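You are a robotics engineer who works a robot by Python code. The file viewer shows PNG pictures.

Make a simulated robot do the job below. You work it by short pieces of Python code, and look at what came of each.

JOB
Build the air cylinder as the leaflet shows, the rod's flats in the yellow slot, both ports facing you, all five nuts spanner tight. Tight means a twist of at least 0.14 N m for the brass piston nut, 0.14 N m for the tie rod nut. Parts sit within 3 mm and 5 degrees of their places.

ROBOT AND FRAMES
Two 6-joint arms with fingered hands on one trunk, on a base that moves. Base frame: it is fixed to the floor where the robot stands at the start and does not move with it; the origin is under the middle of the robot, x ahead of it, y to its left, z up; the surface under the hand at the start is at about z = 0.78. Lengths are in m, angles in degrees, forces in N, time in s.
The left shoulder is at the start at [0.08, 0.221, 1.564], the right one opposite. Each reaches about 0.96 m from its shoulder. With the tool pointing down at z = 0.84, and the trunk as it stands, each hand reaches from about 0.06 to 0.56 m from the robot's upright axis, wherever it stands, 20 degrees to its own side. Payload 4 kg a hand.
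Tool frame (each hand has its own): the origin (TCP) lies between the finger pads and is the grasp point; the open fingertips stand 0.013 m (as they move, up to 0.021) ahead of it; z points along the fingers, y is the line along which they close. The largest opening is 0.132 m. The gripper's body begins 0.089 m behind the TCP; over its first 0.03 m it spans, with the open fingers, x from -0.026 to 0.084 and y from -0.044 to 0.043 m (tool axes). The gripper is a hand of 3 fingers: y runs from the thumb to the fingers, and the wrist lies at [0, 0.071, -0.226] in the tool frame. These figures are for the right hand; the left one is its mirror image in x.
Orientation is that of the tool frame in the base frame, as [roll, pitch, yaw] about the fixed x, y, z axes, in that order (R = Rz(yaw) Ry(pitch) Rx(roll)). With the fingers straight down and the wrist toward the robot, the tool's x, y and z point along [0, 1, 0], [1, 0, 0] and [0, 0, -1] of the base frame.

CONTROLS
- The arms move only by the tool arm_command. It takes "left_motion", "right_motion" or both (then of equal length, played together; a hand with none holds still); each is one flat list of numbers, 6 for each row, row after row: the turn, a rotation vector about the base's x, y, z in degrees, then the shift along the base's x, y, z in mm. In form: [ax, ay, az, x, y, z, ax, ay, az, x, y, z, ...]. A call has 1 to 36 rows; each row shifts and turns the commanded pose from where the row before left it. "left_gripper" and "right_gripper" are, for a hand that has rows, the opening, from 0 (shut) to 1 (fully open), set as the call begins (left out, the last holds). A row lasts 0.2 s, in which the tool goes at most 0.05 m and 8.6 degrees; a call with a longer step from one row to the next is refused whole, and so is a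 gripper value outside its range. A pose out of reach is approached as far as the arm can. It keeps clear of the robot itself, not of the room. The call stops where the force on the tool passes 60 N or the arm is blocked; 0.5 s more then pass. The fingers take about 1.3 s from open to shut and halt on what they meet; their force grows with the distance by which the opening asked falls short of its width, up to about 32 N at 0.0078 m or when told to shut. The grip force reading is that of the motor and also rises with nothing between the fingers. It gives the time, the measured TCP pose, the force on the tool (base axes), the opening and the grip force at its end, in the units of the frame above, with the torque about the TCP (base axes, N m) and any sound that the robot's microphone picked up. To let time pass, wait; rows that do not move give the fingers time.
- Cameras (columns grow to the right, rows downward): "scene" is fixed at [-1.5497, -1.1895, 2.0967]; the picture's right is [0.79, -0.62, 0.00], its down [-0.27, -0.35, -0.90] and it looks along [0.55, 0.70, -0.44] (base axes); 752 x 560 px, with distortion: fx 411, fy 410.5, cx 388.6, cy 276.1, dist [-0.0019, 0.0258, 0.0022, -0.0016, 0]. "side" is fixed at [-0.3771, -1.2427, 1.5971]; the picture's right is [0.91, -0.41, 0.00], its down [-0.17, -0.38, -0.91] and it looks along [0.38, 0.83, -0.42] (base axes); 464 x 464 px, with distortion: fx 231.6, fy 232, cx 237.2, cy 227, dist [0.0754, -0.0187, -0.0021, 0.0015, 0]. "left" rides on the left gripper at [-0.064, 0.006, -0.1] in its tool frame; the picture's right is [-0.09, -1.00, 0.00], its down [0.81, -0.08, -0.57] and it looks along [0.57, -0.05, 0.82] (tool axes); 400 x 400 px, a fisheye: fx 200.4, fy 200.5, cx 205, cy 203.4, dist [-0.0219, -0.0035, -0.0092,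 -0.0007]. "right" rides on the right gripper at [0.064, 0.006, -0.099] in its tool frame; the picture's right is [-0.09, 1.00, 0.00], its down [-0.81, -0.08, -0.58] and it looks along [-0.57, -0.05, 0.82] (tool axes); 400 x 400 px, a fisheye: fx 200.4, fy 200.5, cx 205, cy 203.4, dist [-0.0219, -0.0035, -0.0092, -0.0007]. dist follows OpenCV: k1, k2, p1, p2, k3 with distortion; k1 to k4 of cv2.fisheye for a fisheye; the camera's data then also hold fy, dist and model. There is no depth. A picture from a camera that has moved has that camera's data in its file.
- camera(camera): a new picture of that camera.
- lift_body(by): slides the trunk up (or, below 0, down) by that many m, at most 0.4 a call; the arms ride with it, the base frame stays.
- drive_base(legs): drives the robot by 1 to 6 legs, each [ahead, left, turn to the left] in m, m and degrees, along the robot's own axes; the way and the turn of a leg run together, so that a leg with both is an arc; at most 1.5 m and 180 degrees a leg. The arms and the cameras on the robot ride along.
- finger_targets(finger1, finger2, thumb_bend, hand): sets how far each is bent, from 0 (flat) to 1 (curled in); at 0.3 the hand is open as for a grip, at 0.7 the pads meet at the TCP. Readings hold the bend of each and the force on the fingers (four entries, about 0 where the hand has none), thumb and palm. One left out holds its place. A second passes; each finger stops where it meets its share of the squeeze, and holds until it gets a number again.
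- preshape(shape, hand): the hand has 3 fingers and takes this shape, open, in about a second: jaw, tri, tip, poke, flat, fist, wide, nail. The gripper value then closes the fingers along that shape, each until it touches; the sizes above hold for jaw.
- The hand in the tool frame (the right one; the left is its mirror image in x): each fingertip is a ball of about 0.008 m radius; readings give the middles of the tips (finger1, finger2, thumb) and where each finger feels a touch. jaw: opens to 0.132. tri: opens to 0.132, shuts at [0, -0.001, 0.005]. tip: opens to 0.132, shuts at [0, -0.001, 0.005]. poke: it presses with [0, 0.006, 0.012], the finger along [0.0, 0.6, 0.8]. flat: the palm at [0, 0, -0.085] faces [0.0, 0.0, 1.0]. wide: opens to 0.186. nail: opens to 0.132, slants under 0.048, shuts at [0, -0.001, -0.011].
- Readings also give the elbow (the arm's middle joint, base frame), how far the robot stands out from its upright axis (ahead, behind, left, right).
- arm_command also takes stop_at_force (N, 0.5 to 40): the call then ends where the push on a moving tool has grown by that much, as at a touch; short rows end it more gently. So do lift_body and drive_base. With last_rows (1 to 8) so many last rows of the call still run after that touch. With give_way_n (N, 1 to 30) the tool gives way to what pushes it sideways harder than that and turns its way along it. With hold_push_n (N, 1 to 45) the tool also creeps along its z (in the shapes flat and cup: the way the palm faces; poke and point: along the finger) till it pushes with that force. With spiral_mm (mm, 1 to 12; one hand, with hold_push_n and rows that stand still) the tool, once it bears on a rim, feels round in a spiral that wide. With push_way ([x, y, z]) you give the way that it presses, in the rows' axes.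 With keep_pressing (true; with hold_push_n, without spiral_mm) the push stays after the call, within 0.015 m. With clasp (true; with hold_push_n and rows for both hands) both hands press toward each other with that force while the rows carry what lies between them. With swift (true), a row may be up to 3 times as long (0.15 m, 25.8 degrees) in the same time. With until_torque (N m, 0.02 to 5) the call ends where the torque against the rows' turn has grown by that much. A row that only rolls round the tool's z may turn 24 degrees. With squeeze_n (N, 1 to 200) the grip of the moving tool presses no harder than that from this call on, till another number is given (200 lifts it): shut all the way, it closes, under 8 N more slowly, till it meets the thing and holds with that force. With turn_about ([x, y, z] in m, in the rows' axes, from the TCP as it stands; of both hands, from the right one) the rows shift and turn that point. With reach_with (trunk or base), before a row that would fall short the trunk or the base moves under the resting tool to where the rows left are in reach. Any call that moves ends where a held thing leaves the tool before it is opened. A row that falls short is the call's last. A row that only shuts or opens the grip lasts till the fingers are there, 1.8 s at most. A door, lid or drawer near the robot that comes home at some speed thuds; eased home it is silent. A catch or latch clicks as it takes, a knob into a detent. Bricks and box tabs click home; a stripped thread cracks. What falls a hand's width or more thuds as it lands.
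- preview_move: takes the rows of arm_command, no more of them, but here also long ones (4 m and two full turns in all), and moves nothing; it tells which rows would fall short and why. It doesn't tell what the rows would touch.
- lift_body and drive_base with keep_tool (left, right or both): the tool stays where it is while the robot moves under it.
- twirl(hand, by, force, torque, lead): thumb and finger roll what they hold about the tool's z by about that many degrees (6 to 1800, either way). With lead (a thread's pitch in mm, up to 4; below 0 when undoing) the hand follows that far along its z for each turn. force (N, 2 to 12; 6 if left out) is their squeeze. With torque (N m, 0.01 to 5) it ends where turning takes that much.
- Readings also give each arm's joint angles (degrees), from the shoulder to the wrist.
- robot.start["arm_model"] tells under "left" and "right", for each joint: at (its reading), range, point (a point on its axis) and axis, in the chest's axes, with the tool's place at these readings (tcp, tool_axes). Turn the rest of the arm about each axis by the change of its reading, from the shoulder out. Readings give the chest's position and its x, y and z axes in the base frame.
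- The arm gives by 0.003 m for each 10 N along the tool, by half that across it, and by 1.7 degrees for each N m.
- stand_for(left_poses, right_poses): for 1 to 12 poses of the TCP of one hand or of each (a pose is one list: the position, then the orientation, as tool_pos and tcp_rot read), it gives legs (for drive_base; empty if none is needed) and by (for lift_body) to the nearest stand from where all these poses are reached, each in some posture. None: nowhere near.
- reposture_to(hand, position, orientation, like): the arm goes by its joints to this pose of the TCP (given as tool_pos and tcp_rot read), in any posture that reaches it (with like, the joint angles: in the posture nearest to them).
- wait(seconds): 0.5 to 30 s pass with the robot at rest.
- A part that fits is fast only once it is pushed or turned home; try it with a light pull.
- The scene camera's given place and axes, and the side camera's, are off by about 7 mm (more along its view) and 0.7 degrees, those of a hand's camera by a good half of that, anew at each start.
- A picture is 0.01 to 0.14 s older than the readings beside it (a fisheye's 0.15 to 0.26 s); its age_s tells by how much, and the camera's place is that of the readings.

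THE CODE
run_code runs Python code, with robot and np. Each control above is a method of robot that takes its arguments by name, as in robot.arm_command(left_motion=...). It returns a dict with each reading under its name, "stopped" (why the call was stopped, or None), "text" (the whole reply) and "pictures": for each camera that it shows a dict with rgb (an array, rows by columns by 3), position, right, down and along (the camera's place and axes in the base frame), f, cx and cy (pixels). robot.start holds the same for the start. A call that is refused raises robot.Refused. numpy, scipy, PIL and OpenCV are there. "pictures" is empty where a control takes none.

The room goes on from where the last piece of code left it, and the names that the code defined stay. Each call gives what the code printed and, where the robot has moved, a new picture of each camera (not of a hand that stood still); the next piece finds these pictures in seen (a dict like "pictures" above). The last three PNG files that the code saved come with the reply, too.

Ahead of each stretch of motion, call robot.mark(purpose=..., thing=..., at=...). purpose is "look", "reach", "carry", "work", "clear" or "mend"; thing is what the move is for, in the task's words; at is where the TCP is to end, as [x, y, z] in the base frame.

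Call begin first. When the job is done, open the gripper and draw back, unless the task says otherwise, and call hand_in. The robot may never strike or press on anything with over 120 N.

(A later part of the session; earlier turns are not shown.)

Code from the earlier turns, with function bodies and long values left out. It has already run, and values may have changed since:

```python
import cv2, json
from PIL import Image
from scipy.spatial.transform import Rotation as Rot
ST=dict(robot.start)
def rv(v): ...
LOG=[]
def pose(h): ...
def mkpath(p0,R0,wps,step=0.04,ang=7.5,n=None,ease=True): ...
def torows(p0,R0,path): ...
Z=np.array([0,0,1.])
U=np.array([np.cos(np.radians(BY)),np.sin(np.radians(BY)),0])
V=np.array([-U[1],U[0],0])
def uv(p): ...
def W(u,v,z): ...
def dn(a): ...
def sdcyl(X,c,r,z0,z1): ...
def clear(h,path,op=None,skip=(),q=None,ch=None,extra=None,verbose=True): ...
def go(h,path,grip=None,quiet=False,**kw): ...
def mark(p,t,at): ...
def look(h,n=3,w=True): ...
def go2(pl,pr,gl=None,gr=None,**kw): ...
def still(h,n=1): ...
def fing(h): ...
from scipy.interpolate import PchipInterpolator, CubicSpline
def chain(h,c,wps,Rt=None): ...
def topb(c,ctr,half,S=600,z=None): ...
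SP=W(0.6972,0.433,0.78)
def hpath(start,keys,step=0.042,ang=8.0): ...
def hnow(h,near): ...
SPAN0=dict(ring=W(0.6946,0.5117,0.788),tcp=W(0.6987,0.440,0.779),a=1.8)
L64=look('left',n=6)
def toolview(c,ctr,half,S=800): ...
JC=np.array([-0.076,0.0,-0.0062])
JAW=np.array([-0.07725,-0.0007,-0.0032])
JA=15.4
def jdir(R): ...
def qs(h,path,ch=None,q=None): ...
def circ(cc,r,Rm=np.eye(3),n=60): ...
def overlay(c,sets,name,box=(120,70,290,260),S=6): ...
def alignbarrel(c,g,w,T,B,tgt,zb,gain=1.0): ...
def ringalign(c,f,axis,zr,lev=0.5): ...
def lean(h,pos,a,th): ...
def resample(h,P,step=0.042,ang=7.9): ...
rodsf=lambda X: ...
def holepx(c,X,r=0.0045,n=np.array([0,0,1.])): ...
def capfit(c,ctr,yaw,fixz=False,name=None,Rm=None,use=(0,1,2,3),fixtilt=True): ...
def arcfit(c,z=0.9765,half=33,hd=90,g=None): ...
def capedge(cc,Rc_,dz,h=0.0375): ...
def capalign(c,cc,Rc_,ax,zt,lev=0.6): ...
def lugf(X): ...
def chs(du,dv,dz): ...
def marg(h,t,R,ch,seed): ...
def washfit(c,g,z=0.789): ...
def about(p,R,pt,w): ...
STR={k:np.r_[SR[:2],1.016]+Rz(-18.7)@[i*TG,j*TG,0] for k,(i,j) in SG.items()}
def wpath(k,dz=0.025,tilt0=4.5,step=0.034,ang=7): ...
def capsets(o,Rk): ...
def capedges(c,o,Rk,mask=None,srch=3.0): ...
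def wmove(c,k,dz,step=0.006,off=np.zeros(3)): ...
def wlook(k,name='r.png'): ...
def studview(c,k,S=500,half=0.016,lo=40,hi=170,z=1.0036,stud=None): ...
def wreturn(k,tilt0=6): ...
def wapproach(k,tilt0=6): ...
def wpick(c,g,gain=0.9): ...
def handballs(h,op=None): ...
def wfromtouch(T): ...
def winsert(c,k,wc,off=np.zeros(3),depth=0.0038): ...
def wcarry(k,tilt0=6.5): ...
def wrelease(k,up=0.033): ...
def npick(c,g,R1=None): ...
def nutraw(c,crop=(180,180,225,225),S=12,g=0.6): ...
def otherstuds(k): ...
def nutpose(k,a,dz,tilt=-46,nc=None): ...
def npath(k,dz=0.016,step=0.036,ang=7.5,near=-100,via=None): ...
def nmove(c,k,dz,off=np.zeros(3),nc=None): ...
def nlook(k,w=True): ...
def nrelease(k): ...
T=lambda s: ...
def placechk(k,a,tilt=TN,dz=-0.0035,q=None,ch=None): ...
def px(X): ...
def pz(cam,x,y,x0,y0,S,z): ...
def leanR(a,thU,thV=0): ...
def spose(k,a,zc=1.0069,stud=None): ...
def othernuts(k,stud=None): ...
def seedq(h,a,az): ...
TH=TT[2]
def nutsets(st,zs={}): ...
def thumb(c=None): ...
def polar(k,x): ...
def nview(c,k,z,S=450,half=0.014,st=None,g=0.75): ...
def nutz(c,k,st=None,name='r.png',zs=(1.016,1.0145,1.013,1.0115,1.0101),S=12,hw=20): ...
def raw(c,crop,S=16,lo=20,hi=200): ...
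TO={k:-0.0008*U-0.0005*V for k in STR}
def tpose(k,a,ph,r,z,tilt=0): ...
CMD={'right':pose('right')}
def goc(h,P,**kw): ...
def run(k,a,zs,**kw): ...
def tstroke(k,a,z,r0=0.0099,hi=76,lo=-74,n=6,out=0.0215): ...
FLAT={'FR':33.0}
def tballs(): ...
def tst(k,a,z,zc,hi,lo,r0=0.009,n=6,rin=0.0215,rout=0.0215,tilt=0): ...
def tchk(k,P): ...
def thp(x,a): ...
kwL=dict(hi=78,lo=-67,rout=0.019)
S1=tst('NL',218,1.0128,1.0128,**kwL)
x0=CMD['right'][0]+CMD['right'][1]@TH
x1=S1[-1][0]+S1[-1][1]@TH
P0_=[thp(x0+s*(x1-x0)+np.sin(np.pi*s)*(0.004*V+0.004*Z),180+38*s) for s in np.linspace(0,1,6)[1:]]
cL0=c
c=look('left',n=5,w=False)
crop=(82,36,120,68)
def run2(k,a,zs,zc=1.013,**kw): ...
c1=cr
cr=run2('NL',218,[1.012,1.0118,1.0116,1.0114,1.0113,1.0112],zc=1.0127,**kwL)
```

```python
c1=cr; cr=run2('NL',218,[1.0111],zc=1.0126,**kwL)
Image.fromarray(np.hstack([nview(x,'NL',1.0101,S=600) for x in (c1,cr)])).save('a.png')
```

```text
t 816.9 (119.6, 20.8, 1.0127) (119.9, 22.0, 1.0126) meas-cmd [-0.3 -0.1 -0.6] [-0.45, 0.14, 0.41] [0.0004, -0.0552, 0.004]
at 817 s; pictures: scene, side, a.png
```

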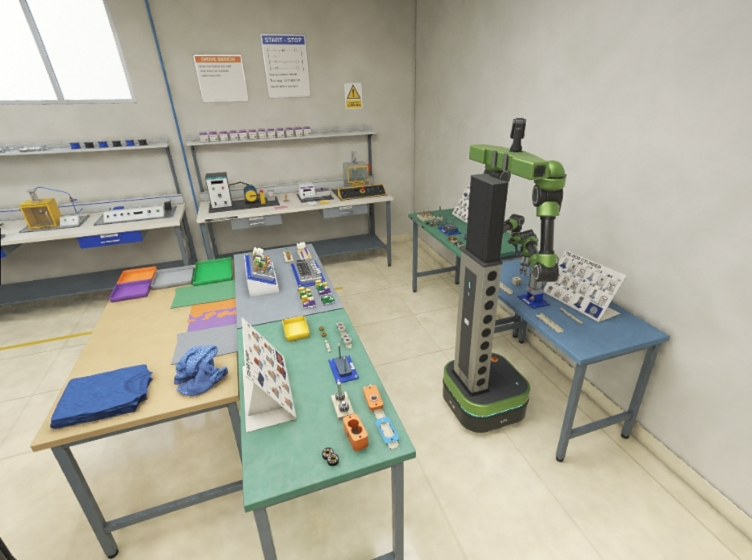

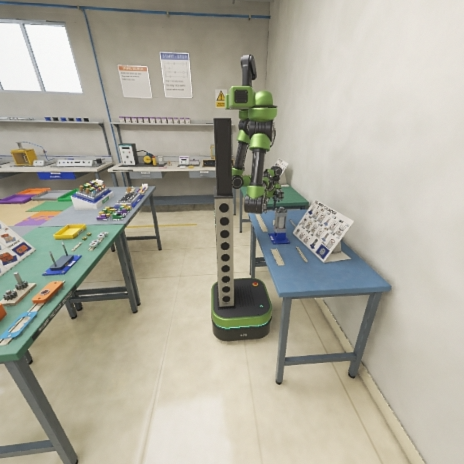

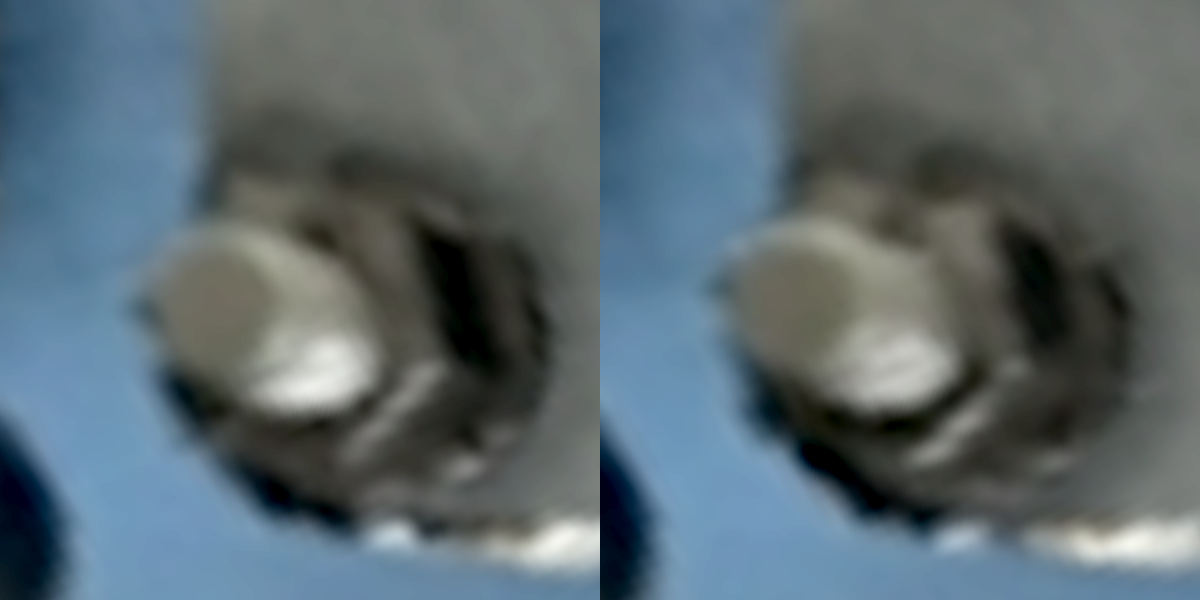

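```python
Ls=[x for x in LOG if x.get('hand')=='left' and x['t']>714]
print([x['t'] for x in Ls])
def prof(x,box):
    x0,y0,x1,y1=box; return x['rgb'][y0:y1,x0:x1].astype(float).mean((0,2))
for x in Ls:
    if x['t']<741: print('FR',x['t'],np.round(prof(x,(81,88,94,91))).astype(int))
for x in Ls:
    if 735<x['t']<790: print('FL',x['t'],np.round(prof(x,(94,94,110,98))).astype(int))
Image.fromarray(np.hstack([nview(x,k_,1.0101,S=480) for x,k_ in ((cr,'FR'),(cr,'FL'),(cr,'NR'))])).save('a.png')
```

```text
[715.9, 719.1, 722.3, 724.1, 726.6, 732.0, 740.2, 766.1, 771.5, 774.7, 777.9, 784.3]
FR 715.9 [213 161 144 128 108  84  59  47  46  46  66  57  73]
FR 719.1 [202 150 139 134 117 100  72  43  38  40  60  55  74]
FR 722.3 [204 153 144 138 117  93  54  34  33  36  52  51  70]
FR 724.1 [205 185 156 141 134 113  77  56  52  51  68  62  84]
FR 726.6 [203 149 134 121 110  93  64  46  41  40  50  52  71]
FR 732.0 [207 153 141 123 106  94  59  41  40  37  48  49  68]
FR 740.2 [213 187 155 137 129 114  80  65  59  57  78  79 107]
FL 740.2 [139 133  89  60  59  59  62  80  88  88  84  64  59  70  82  82]
FL 766.1 [124 125 123 117 106  82  66  65  62  55  72  82  67  64  77  80]
FL 771.5 [127 128 124 121 110  90  68  62  59  57  67  76  67  60  76  80]
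FL 774.7 [124 120 119 117 108  87  67  62  58  55  65  72  64  60  78  82]
FL 777.9 [126 124 122 121 110  90  72  66  62  59  69  74  67  62  79  83]
FL 784.3 [127 125 118 109 105  91  75  69  65  60  67  75  78  89 100 102]
at 817 s; pictures: a.png
```

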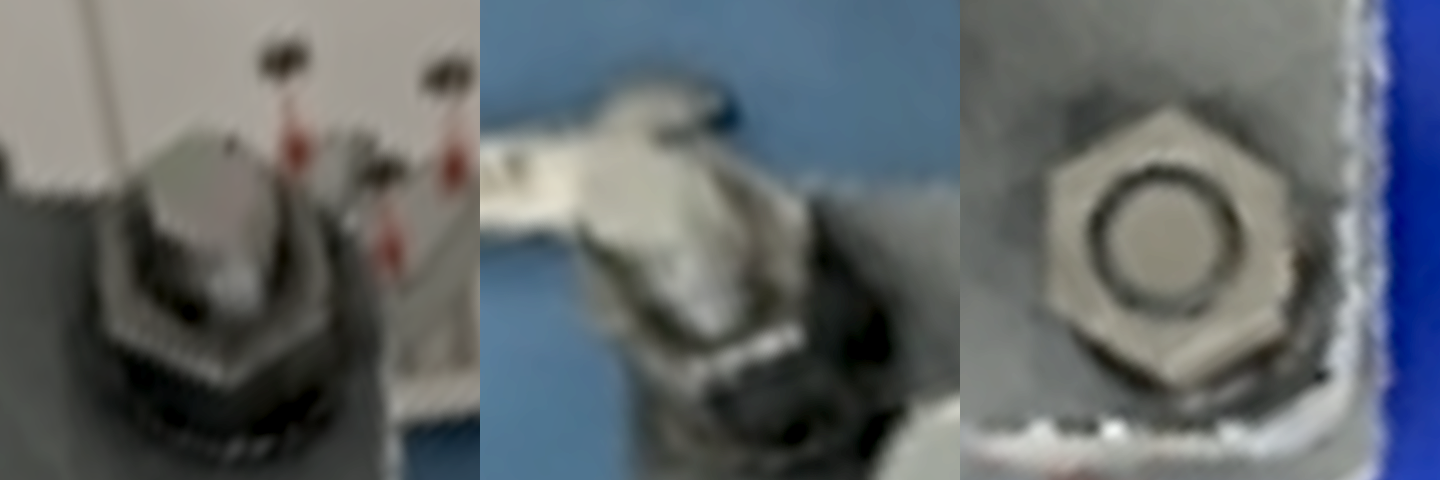

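```python
FLAT.update(NL=45.0,FR=32.0,FL=25.0)
kwR=dict(hi=56,lo=-76,rin=0.0188); AR=155
S1=tst('NR',AR,1.0132,1.0132,**kwR)
nl,nr=STR['NL']*[1,1,0],STR['NR']*[1,1,0]
KX=np.array([CMD['right'][0]+CMD['right'][1]@TH,nl+W(-0.017,0.0,1.028),nr+W(-0.008,0.018,1.033),nr+W(0.009,-0.004,1.031),nr+W(0.019,-0.001,1.022)]); KA=[218,200,178,160,AR]
ss=np.linspace(0,4,10)[1:]; Xi=PchipInterpolator([0,1,2,3,4],np.c_[KX,KA])(np.interp(np.linspace(218,AR-4,10)[1:],[AR-4,160,178,200,218],[4,3,2,1,0]))
P0_=[thp(x[:3],x[3]) for x in Xi]+[S1[-1]]
tchk('NR',P0_); B=tballs(); print('NR nut',[round(float((sdcyl(B[:,:3]@R_.T+p_,STR['NR'][:2],0.0075,0.99,1.016)-B[:,3]).min()*1000),1) for p_,R_ in P0_])
print(np.round(np.linalg.norm(np.array(torows(*CMD['right'],P0_)).reshape(-1,2,3),axis=2),1))
```

```text
lug [36.2, 30.8, 24.1, 18.2, 15.1, 10.3, 15.0, 14.6, 11.1, 1.5]
cap [9.0, 13.9, 17.0, 19.1, 20.4, 20.3, 19.5, 17.7, 9.5, 2.7]
nuts 3.7
right 10 rows; ikerr 0.0 jump 128 margin 6 [ -71  -16    0  126  -42 -109  -98] {'barrel': (0.028, 9)}
NR nut [54.9, 47.8, 39.3, 25.0, 11.3, 6.3, 6.2, 6.3, 4.6, 2.0]
[[ 7.  11.5]
 [ 7.6  8.1]
 [ 7.5  4.5]
 [ 7.7  7.4]
 [ 7.6  8. ]
 [ 8.   7.4]
 [ 8.3 10.5]
 [ 5.6  8.9]
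 [ 3.7 14. ]
 [ 0.  12.2]]
at 817 s; pictures: none, as the robot has not moved
```

```python
TO['NR']=-0.0008*U-0.0009*V
kwR=dict(hi=49,lo=-78,rin=0.0188,n=5)
S1=tst('NR',AR,1.0132,1.0132,**kwR); P0_[-1]=S1[-1]; tchk('NR',S1)
mark('work','tie rod nut',tpose('NR',AR,-25,0.012,1.012)[0])
r=goc('right',P0_+S1+S1)
cr=look('right',n=5); print(polar('NR',thumb()),polar('NR',thumb(cr)),np.round(uv(pose('right')[0]-CMD['right'][0])*1000,1),ST['right_mean force'],ST['right_fingertips'][2])
c=look('left',n=5,w=False)
Image.fromarray(nutz(cr,'NR')).save('r.png')
Image.fromarray(np.hstack([raw(cL0,crop,18),raw(c,crop,18)])).save('l.png')
```

```text
lug [8.0, 11.8, 15.8, 19.4, 22.5, 24.6, 36.1, 33.8, 19.4, 4.0]
cap [0.7, 0.7, 0.7, 0.7, 0.7, 0.7, 8.5, 13.2, 7.7, 2.7]
nuts 18.4
right 10 rows; ikerr 0.0 jump 127 margin 5 [ -71  -17    0  126  -42 -109  -99] {'barrel': (0.026, 2)}
(20.7, 16.6, 1.0149) (24.5, 17.3, 1.015) [-1.1 -0.2 -0.2] [-0.11, -0.59, -0.24] [-0.0003, -0.0548, 0.0052]
at 824 s; pictures: scene, right, side, r.png, l.png
```

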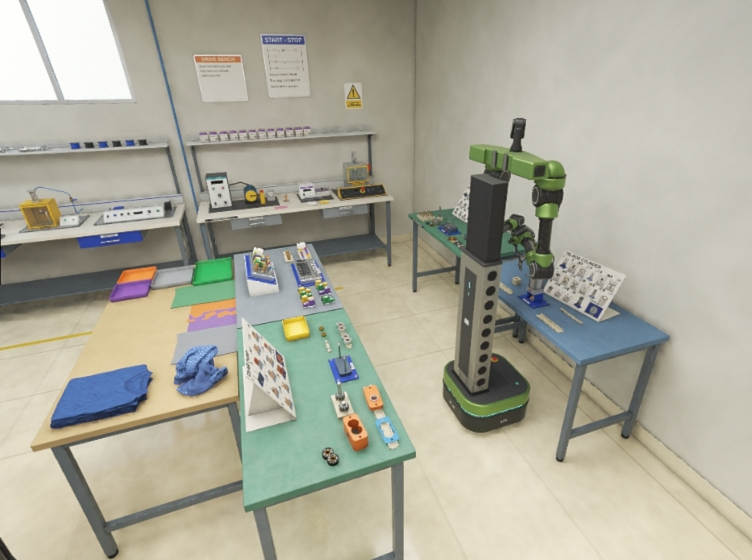

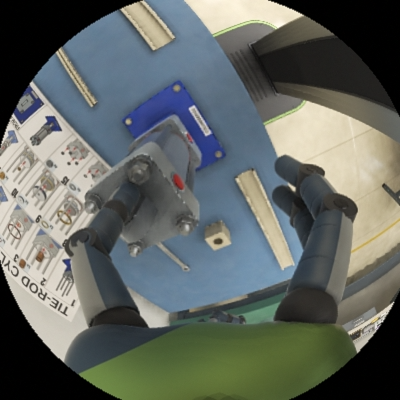

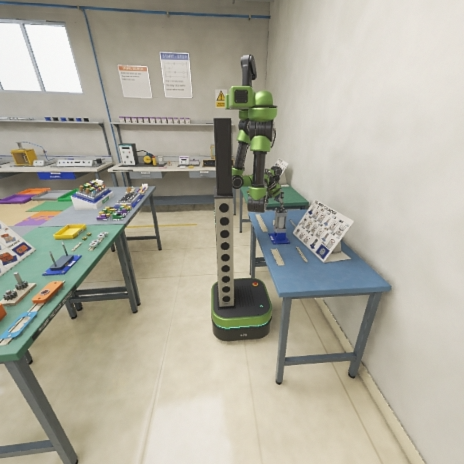

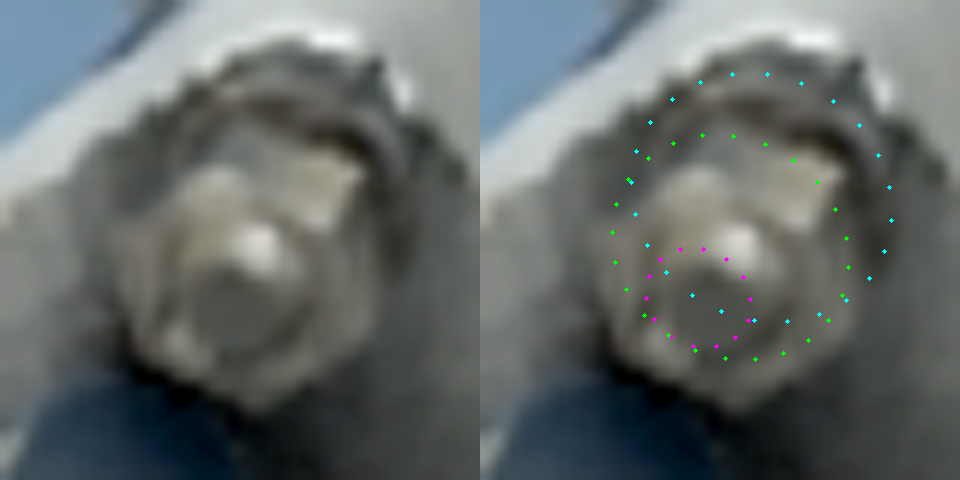

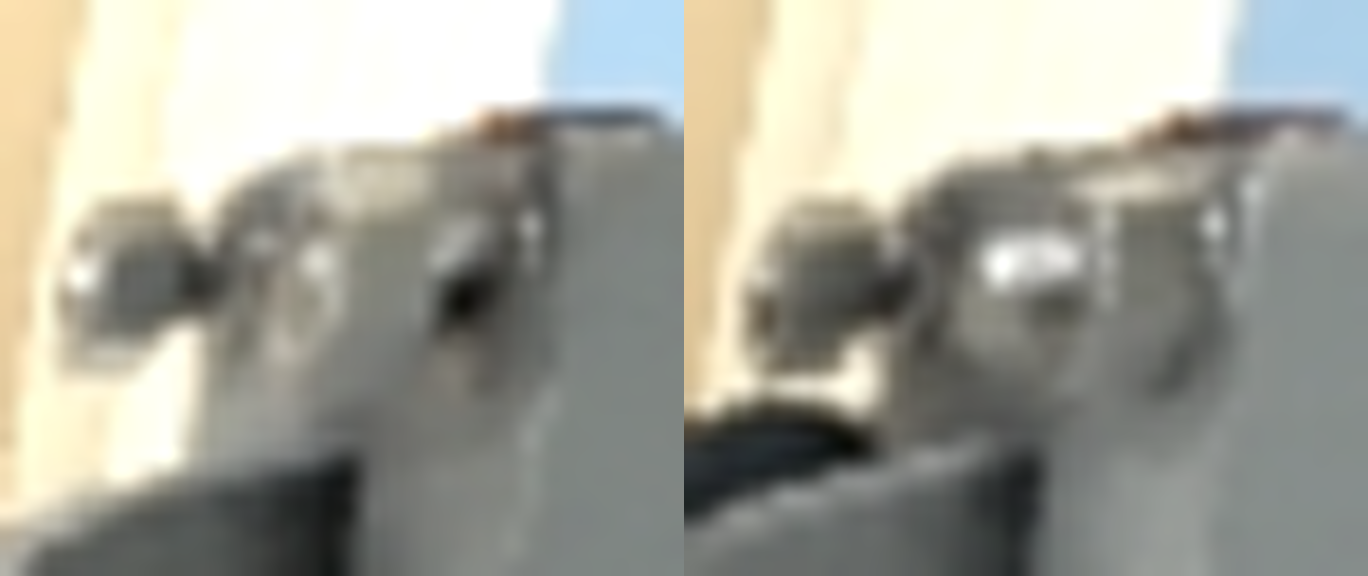

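```python
TO['NR']=-0.0011*U-0.0005*V
c1=cr; cl1=c; cr=run2('NR',AR,[1.0132,1.013,1.0128,1.0126,1.0124,1.0122,1.012,1.0118,1.0116],zc=1.0127,**kwR)
c=look('left',n=5,w=False)
Image.fromarray(np.vstack([nutz(c1,'NR'),nutz(cr,'NR')])).save('r.png')
Image.fromarray(np.hstack([raw(cL0,crop,18),raw(c,crop,18)])).save('l.png')
```

```text
t 843.9 (21.7, 16.9, 1.0122) (25.6, 17.6, 1.0119) meas-cmd [-0.6 -0.3 -1.3] [-0.27, -0.07, 0.19] [-0.0005, -0.0549, 0.0043]
at 844 s; pictures: scene, side, r.png, l.png
```

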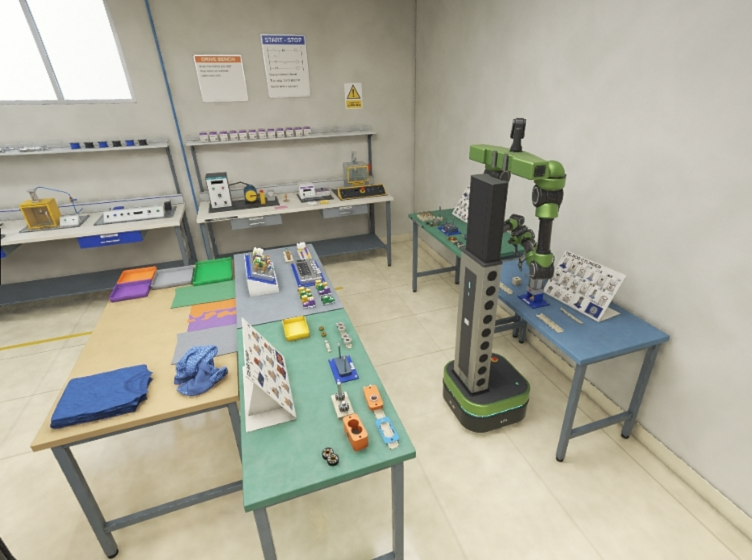

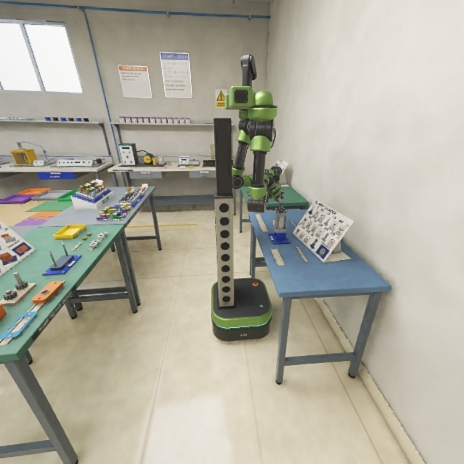

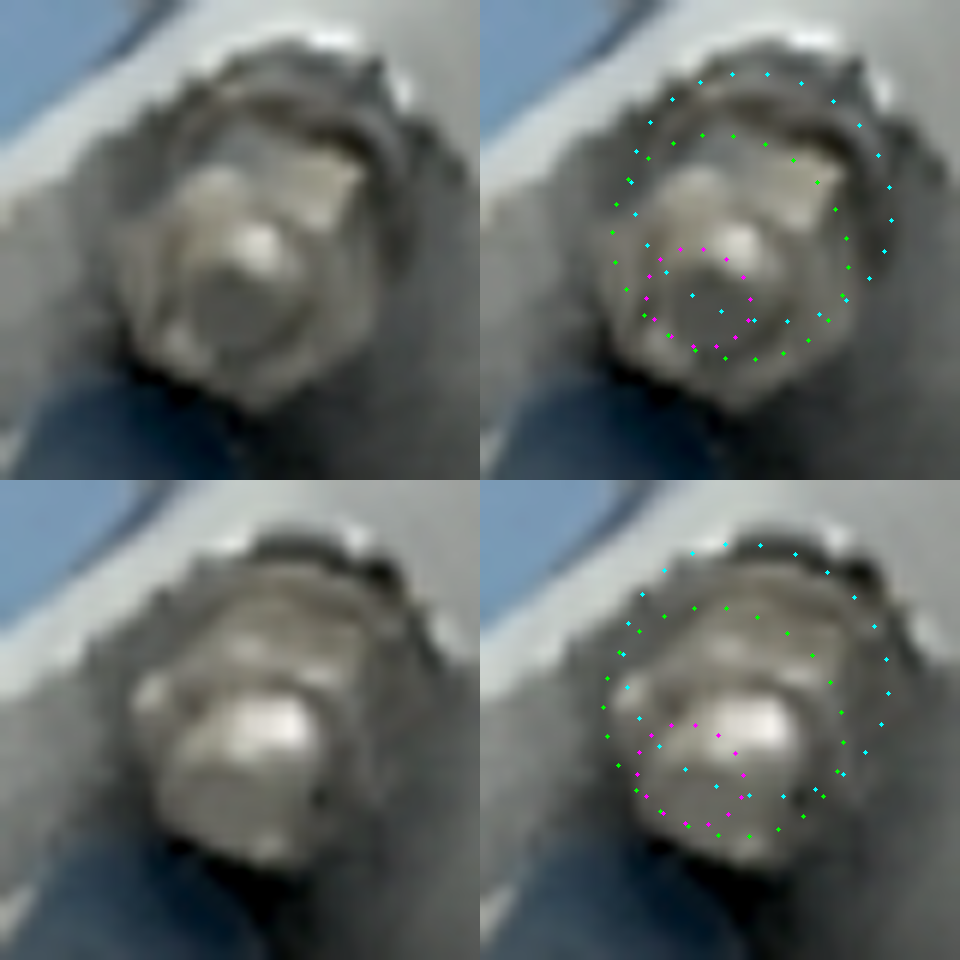

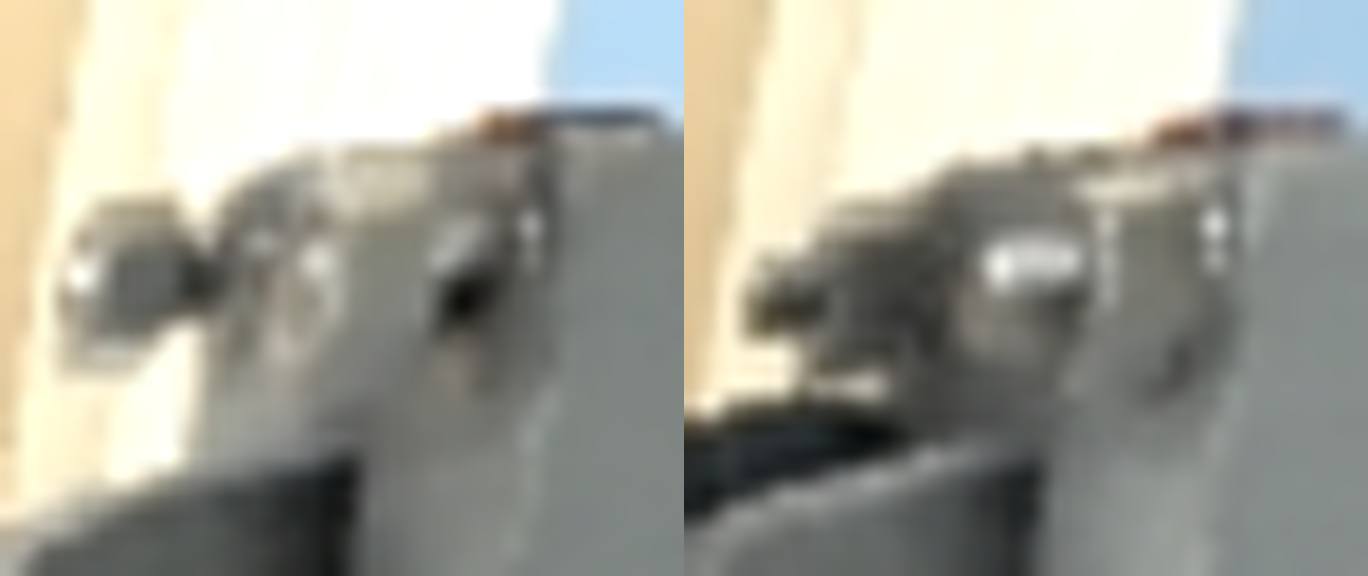

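```python
c0_=cr; cl0=c; c1=run2('NR',AR,[1.0114,1.0112,1.0111],zc=1.0126,**kwR); cl1=look('left',n=5,w=False)
cr=run2('NR',AR,[1.0111],zc=1.0126,**kwR); c=look('left',n=5,w=False)
Image.fromarray(np.hstack([nview(x,'NR',1.0101,S=480) for x in (c0_,c1,cr)])).save('a.png')
cropR=(82,42,104,62); Image.fromarray(np.hstack([raw(x,cropR,22) for x in (cl0,cl1,c)])).save('l.png')
```

```text
t 850.9 (18.3, 16.2, 1.0125) (19.7, 17.0, 1.0135) meas-cmd [-0.9 -1.4 -0.5] [-0.03, 0.12, 0.05] [-0.0005, -0.0549, 0.0043]
t 854.0 (19.0, 15.4, 1.0124) (24.9, 16.3, 1.0123) meas-cmd [-1.7 -1.5 -0.6] [-0.05, -0.31, -0.06] [-0.0005, -0.0549, 0.0043]
at 854 s; pictures: scene, side, a.png, l.png
```

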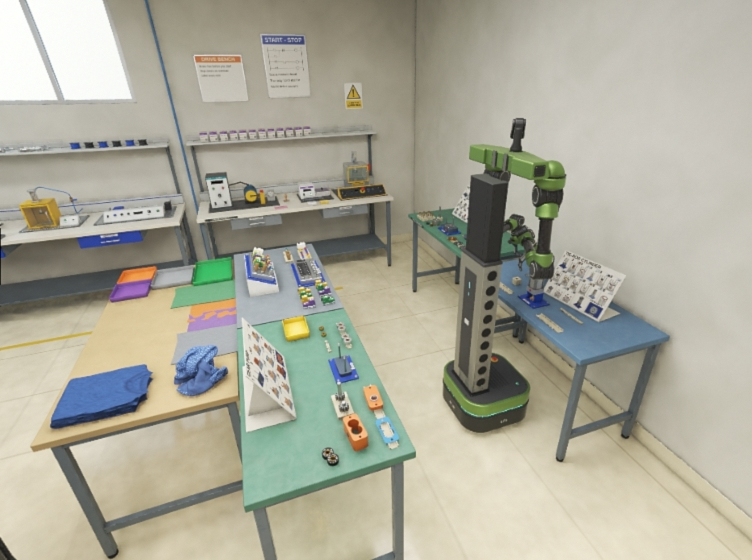

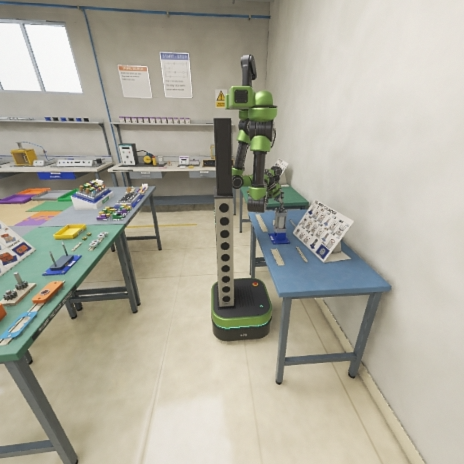

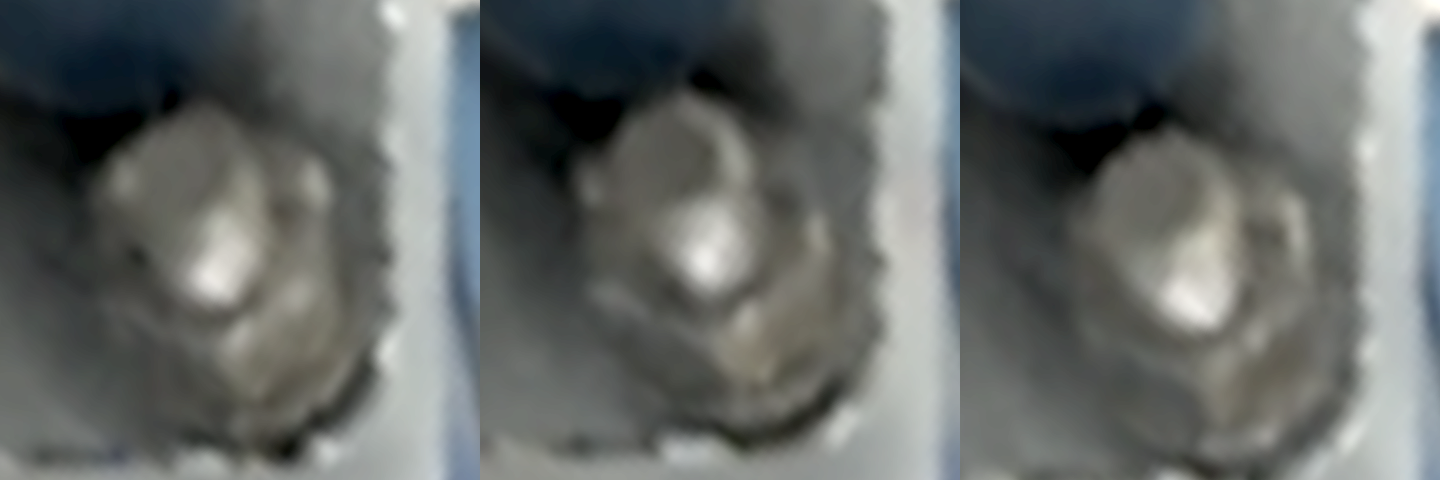

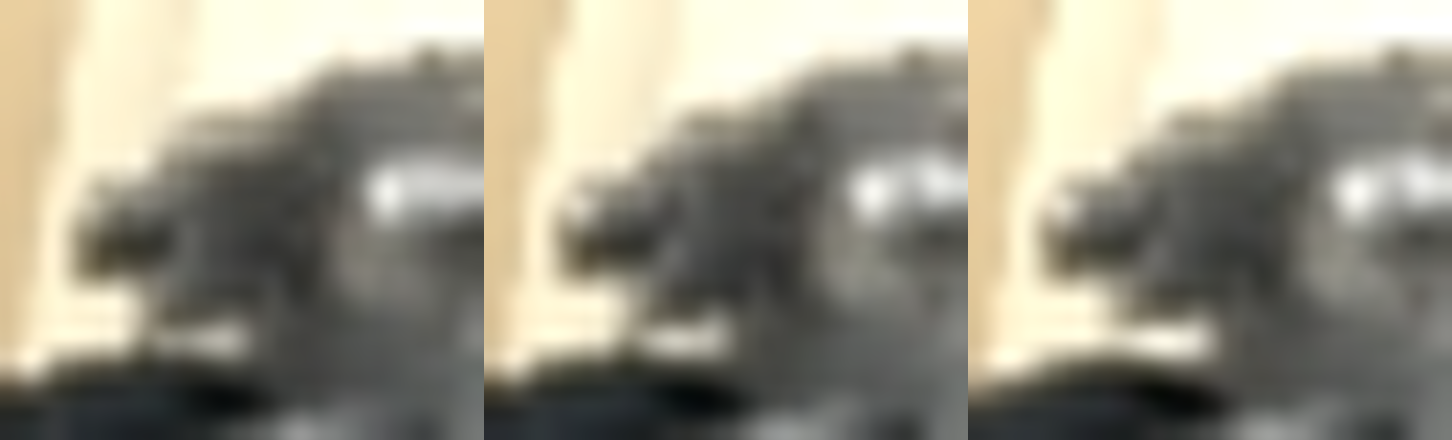

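```python
FLAT['NR']=32.0
pr,Rr=pose('right'); ur=uv(pr)
PR=hpath((pr,AR),[(pr+0.018*Z-0.004*V+0.002*U,AR),(W(ur[0]+0.008,ur[1]-0.06,1.05),AR+5),(W(0.48,-0.11,1.045),178)],step=0.03)
pl,Rl=pose('left'); a0=hnow('left',-78); w0=np.degrees(Rot.from_matrix(dn(a0).T@Rl).as_rotvec())
tS=SPAN0['tcp'].copy(); tS[2]=0.797
PL=hpath((pl,a0,w0),[(W(0.62,0.42,0.93),-47,[-33,0,0]),(W(0.68,0.437,0.85),-13,[-14,0,0]),(tS+0.012*Z,0.8,[-1,0,0]),(tS,1.8,[0,0,0])],step=0.036,ang=7.5)
clear('left',PL,op=0.026,skip=('right hand',)); print(np.round(qs('left',PL)).astype(int)); clear('right',PR,skip=('right hand',)); tchk('NR',PR[:4])
print(type(SP),SP if not isinstance(SP,dict) else {k:v for k,v in SP.items()})
```

```text
left 13 rows; ikerr 0.0 jump 19 margin 6 [   3   24    0   39   -1 -103   -1] {'table': (0.019, 12), 'rod': (0.046, 12)}
[[  16  -20    0  122    1 -102  -86    0]
 [  15  -19    0  119   -1 -100  -79    0]
 [  13  -17    0  115   -3  -99  -71    0]
 [  11  -16    0  112   -5  -99  -62    0]
 [   9  -14    0  108   -7  -99  -54    0]
 [   7  -11    0  104   -8 -101  -45    0]
 [   5   -8    0   99   -9 -103  -37    0]
 [   4   -4    0   93   -9 -105  -30    0]
 [   3    0    0   86   -8 -107  -23    0]
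 [   2    4    0   79   -7 -108  -16    0]
 [   2    9    0   69   -5 -109  -10    0]
 [   2   16    0   58   -3 -109   -5    0]
 [   3   24    0   39   -1 -103   -1    0]]
right 12 rows; ikerr 49.7 jump 18 margin 0 [   3  -44    0  143  -16  -58 -172] {'cage': (0.01, 0), 'barrel': (0.048, 0), 'lug': (0.013, 0), 'cap': (0.02, 0)}
lug [15.9, 40.2, 64.6, 89.1]
cap [23.0, 34.1, 51.1, 69.5]
nuts 26.3
right 4 rows; ikerr 0.0 jump 124 margin 5 [ -58  -30    0  140  -39  -96 -114] {'barrel': (0.048, 0)}
<class 'numpy.ndarray'> [0.7992 0.1866 0.78  ]
at 854 s; pictures: none, as the robot has not moved
```

```python
PR=hpath((pr,AR),[(pr+0.018*Z-0.004*V+0.002*U,AR),(W(ur[0]+0.03,ur[1]-0.07,1.05),AR-3),(W(0.54,-0.14,1.04),132)],step=0.03)
res,q=clear('right',PR,skip=('right hand',)); print(np.round(qs('right',PR)).astype(int)[:,[0,3,4,5,6,7]].tolist())
PL=hpath((pl,a0,w0),[(W(0.62,0.42,0.93),-47,[-33,0,0]),(W(0.68,0.437,0.85),-13,[-14,0,0]),(tS+0.012*Z,0.8,[-1,0,0]),(tS,1.8,[0,0,0])],step=0.036,ang=7.5)
PL=PL[:-1]+[(tS+0.012*Z,dn(0.8)@rv([-1,0,0])),PL[-1]]
mark('reach','spanner',SPAN0['tcp'])
r=go2(PL,PR,gl=0.026/0.132)
c=look('left'); print(uv(c['toolb'][0]))
ctr=W(0.699,0.435,0.784); im,res=topb(c,ctr,0.1,1200)
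def px(X,ctr=ctr,res=res,S=1200): u=uv(X)-uv(ctr); return (int(S/2-u[1]/res),int(S/2-u[0]/res))
Rs=dn(1.8); cv2.drawMarker(im,px(SPAN0['tcp']),(255,0,0),0,14); cv2.drawMarker(im,px(SPAN0['tcp']+Rs@JAW),(0,255,0),0,14); cv2.drawMarker(im,px(SPAN0['ring']),(0,255,0),0,14)
Image.fromarray(im[400:800]).save('a.png')
```

```text
right 13 rows; ikerr 0.0 jump 9 margin 5 [  18  -25    0  136  -20  -75 -151] {'cage': (0.012, 0), 'barrel': (0.048, 0), 'lug': (0.014, 0), 'cap': (0.02, 0)}
[[-69, 130, -43, -110, -102, 0], [-64, 133, -42, -108, -105, 0], [-59, 135, -42, -105, -108, 0], [-53, 137, -40, -102, -111, 0], [-46, 139, -39, -98, -114, 0], [-38, 140, -37, -94, -118, 0], [-30, 140, -35, -90, -122, 0], [-21, 140, -33, -86, -127, 0], [-13, 140, -30, -83, -132, 0], [-4, 140, -27, -80, -138, 0], [4, 139, -24, -78, -143, 0], [11, 137, -22, -76, -147, 0], [18, 136, -20, -75, -151, 0]]
NOT MOVED: right hand would fall short: row 13 (row 13: the arm would meet the robot's body; short by 0.014 m and 1.0 degrees; the last pose is in reach with the trunk moved by 0.05 m; with reach_with the robot looks for a place from which the rows are in reach)
left fingertips at the last pose, as now bent (base frame): [[0.813, 0.176, 0.807], [0.82, 0.199, 0.807], [0.788, 0.197, 0.809]]
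right fingertips at the last pose, as now bent (base frame): [[0.435, -0.262, 1.035], [0.457, -0.252, 1.035], [0.489, -0.357, 1.036]]
[0.5497 0.3846 1.0061]
at 855 s; pictures: scene, side, a.png
```

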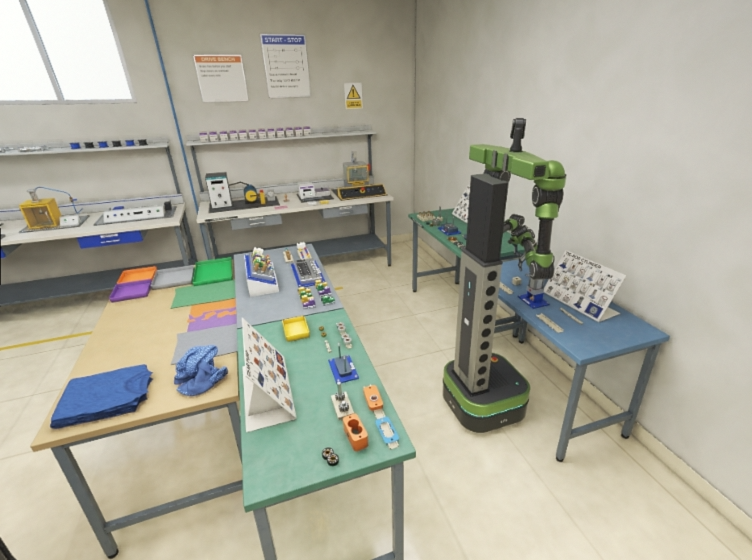

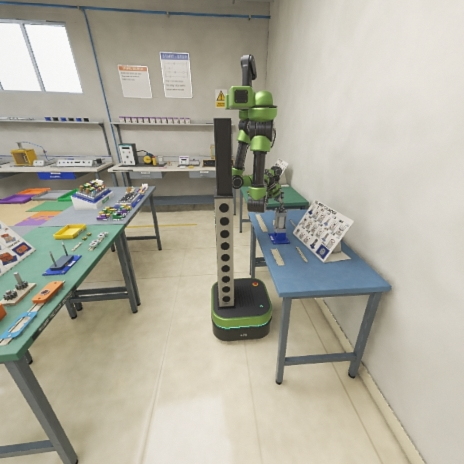

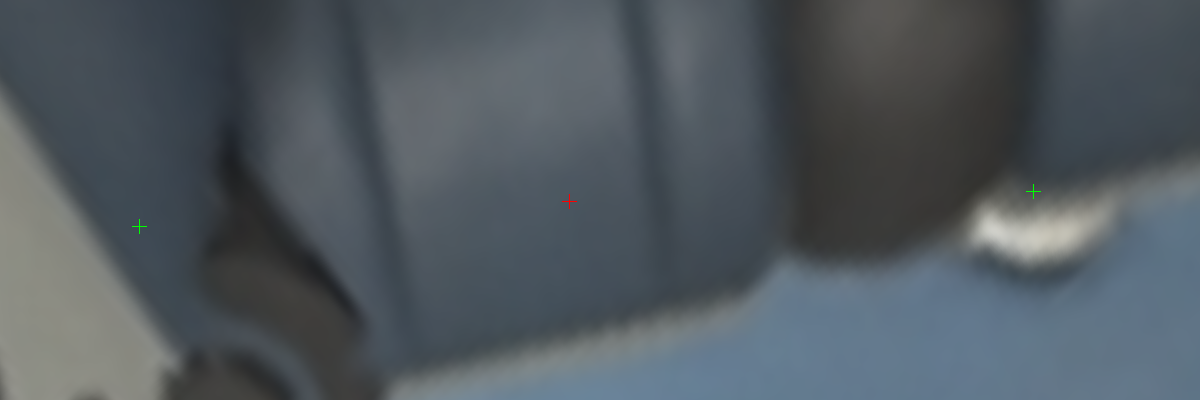

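```python
PR=hpath((pr,AR),[(pr+0.018*Z-0.004*V+0.002*U,AR),(W(ur[0]+0.04,ur[1]-0.07,1.05),AR-3),(W(0.59,-0.135,1.03),135)],step=0.03)
res,q=clear('right',PR,skip=('right hand',))
mark('reach','spanner',SPAN0['tcp'])
r=go2(PL,PR,gl=0.026/0.132)
if r is not None:
    c=look('left'); print(uv(c['toolb'][0]))
    ctr=W(0.699,0.435,0.784); im,res=topb(c,ctr,0.1,1200)
    Rs=dn(1.8); cv2.drawMarker(im,px(SPAN0['tcp']),(255,0,0),0,14); cv2.drawMarker(im,px(SPAN0['tcp']+Rs@JAW),(0,255,0),0,14); cv2.drawMarker(im,px(SPAN0['ring']),(0,255,0),0,14)
    Image.fromarray(im[400:800]).save('a.png')
```

```text
right 13 rows; ikerr 0.0 jump 8 margin 5 [  14  -18    0  129  -20  -76 -150] {'cage': (0.013, 0), 'barrel': (0.048, 0), 'lug': (0.015, 0), 'cap': (0.02, 0)}
t=857.9 stopped=None
 left pos=[0.8052, 0.1921, 0.7954] rot=[-179.5, 0.0, 73.2] F=[-1.0, 0.6, -1.0] M=[0.01, 0.02, -0.01] open=0.0257 grip=0.1 q=[2.7, 23.0, 0.0, 40.8, -0.6, -104.2, -0.9]
 right pos=[0.5155, -0.3178, 1.0297] rot=[179.9, -0.1, -153.9] F=[0.5, 0.2, -0.1] M=[0.01, -0.04, 0.01] open=0.0911 grip=0.0 q=[14.8, -18.8, 0.0, 129.6, -19.6, -75.8, -150.8]
[0.7011 0.4395 0.7958]
at 858 s; pictures: scene, right, left, side, a.png
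```

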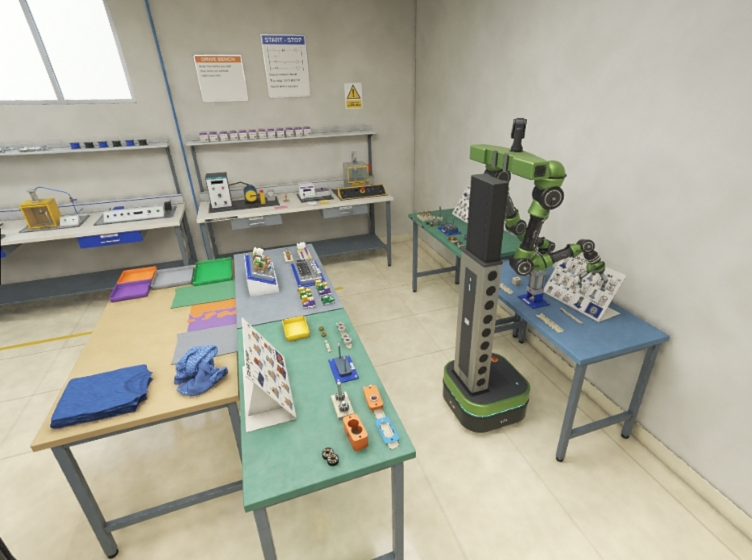

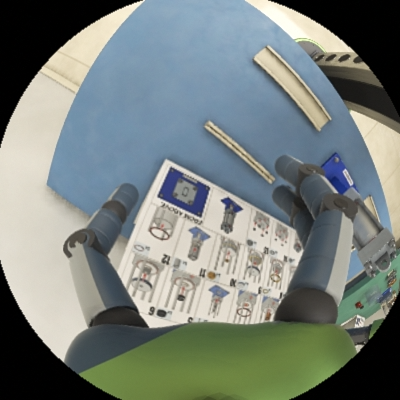

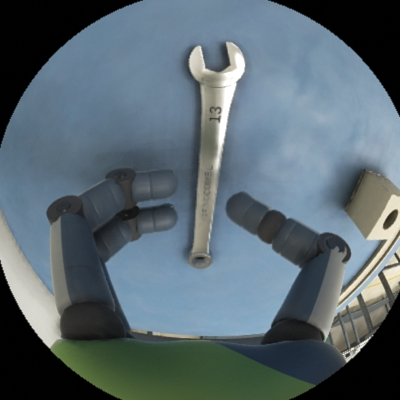

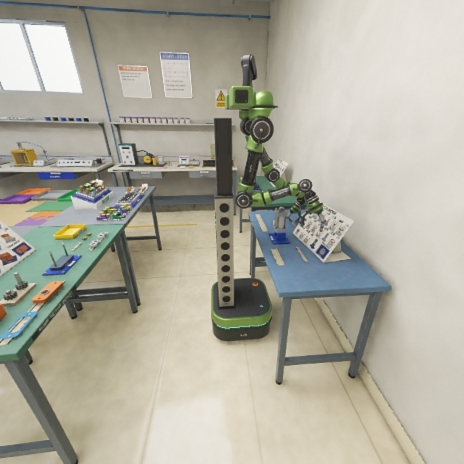

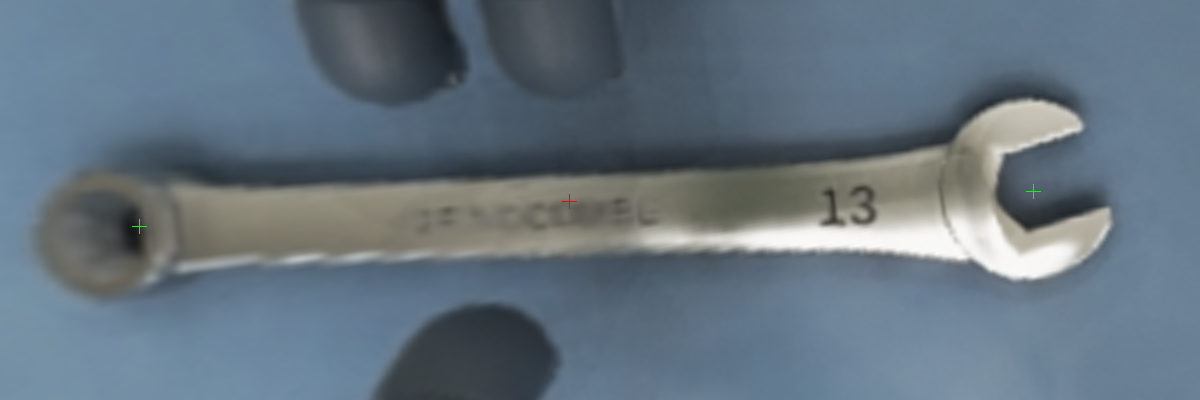

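```python
t=W(0.6975,0.440,0.7805); Rs=dn(1.8)
r=go('left',chain('left',c,[(t+0.005*Z,0.008),(t,0.0025)],Rs),quiet=True)
r=go('left',still('left',4),hold_push_n=3); fing('left')
r=go('left',still('left',5),grip=0,squeeze_n=6,hold_push_n=3); fing('left')
r=go('left',still('left',2),grip=0,squeeze_n=14); fing('left')
cg=look('left',w=False); SPAN1=pose('left'); SPAN1b=cg['toolb']
p,R=pose('left'); mark('carry','spanner',p+0.025*Z)
r=go('left',mkpath(p,R,[(p+0.008*Z,R,0.003),(p+0.024*Z,R,0.008)])); fing('left')
c=look('left',n=5); fing('left')
def jawimg(c,S=700,half=0.0225,zt=-0.0055):
    ctr=np.array([-0.083,0,zt]); im,res=toolview(c,ctr,half,S); return im.copy(),res,ctr
old=[x for x in (L64,) ]; 
im,res,ct=jawimg(c); im0,_,_=jawimg(L64)
Image.fromarray(np.hstack([im0,im])).save('a.png'); print(JAW,JA,JC)
```

```text
t=860.7 stopped=None
 left pos=[0.8013, 0.1937, 0.7781] rot=[-179.8, 0.2, 73.1] F=[-0.7, 1.0, 3.4] M=[0.04, 0.07, -0.02] open=0.0263 grip=0.1 q=[2.9, 25.3, 0.0, 33.5, -0.6, -98.8, -1.1]
 tips [[-0.0117, 0.021, -0.0099], [0.0115, 0.0201, -0.0094], [-0.0004, -0.0218, -0.0121]] ff [0.0, 0.1, 0.1, 0.1, 4.0, 0.0] bend [0.67, 0.67, 0.48] {'left_touch': [None, None, [0.0015, -0.0213, -0.0012]], 'the left tool went since the first touch': [-0.0005, 0.0017, -0.0056]}
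t=862.6 stopped=None
 left pos=[0.8013, 0.1931, 0.7793] rot=[-179.9, 0.2, 73.1] F=[1.3, 0.0, 4.0] M=[-0.03, 0.07, 0.0] open=0.0065 grip=6.3 q=[3.0, 24.9, 0.0, 34.4, -0.6, -99.2, -1.1]
 tips [[-0.012, 0.0103, -0.011], [0.0117, 0.0103, -0.0115], [0.0, -0.0107, -0.0132]] ff [2.6, 2.2, 0.0, 0.0, 4.9, 0.1] bend [0.73, 0.73, 0.56] {'left_touch': [[-0.0138, 0.0062, -0.0041], [0.0093, 0.0051, -0.0046], [0.0001, -0.0063, -0.0059]], 'the left tool went since the first touch': [-0.0005, 0.0017, -0.0056]}
t=863.4 stopped=None
 left pos=[0.8012, 0.1931, 0.7793] rot=[-180.0, 0.2, 73.0] F=[1.5, 0.0, 3.7] M=[-0.03, 0.02, 0.03] open=0.0062 grip=14.5 q=[3.0, 24.9, 0.0, 34.4, -0.6, -99.2, -1.1]
 tips [[-0.012, 0.0103, -0.011], [0.0117, 0.0103, -0.0115], [0.0, -0.0107, -0.0132]] ff [6.4, 5.9, 0.0, 0.0, 12.2, 0.1] bend [0.73, 0.73, 0.56] {'left_touch': [[-0.014, 0.006, -0.0042], [0.0101, 0.0053, -0.0043], [-0.0008, -0.0079, -0.0056]], 'the left tool went since the first touch': [-0.0005, 0.0017, -0.0056]}
t=865.0 stopped=None
 left pos=[0.802, 0.194, 0.8035] rot=[-179.9, 0.2, 73.1] F=[0.2, 0.3, -0.7] M=[0.01, 0.0, -0.01] open=0.0056 grip=13.7 q=[3.0, 20.4, 0.0, 46.4, -0.7, -106.7, -1.3]
 tips [[-0.0117, 0.0101, -0.0115], [0.0128, 0.0101, -0.0106], [0.0, -0.0107, -0.0132]] ff [5.6, 5.6, 0.0, 0.0, 12.0, 0.0] bend [0.73, 0.74, 0.56] {'left_touch': [[-0.0143, 0.0047, -0.003], [0.0088, 0.0043, -0.0045], [-0.0013, -0.0077, -0.0043]], 'the left tool went since the first touch': [-0.0005, 0.0017, -0.0056]}
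 tips [[-0.0117, 0.0101, -0.0115], [0.0128, 0.0101, -0.0106], [0.0, -0.0107, -0.0132]] ff [5.8, 5.8, 0.0, 0.0, 12.4, 0.0] bend [0.73, 0.74, 0.56] {'left_touch': [[-0.0122, 0.0051, -0.0039], [0.0094, 0.0055, -0.0035], [-0.0012, -0.0087, -0.0037]], 'the left tool went since the first touch': [-0.0005, 0.0017, -0.0056]}
[-0.0772 -0.0007 -0.0032] 15.4 [-0.076   0.     -0.0062]
at 865 s; pictures: scene, left, side, a.png
```

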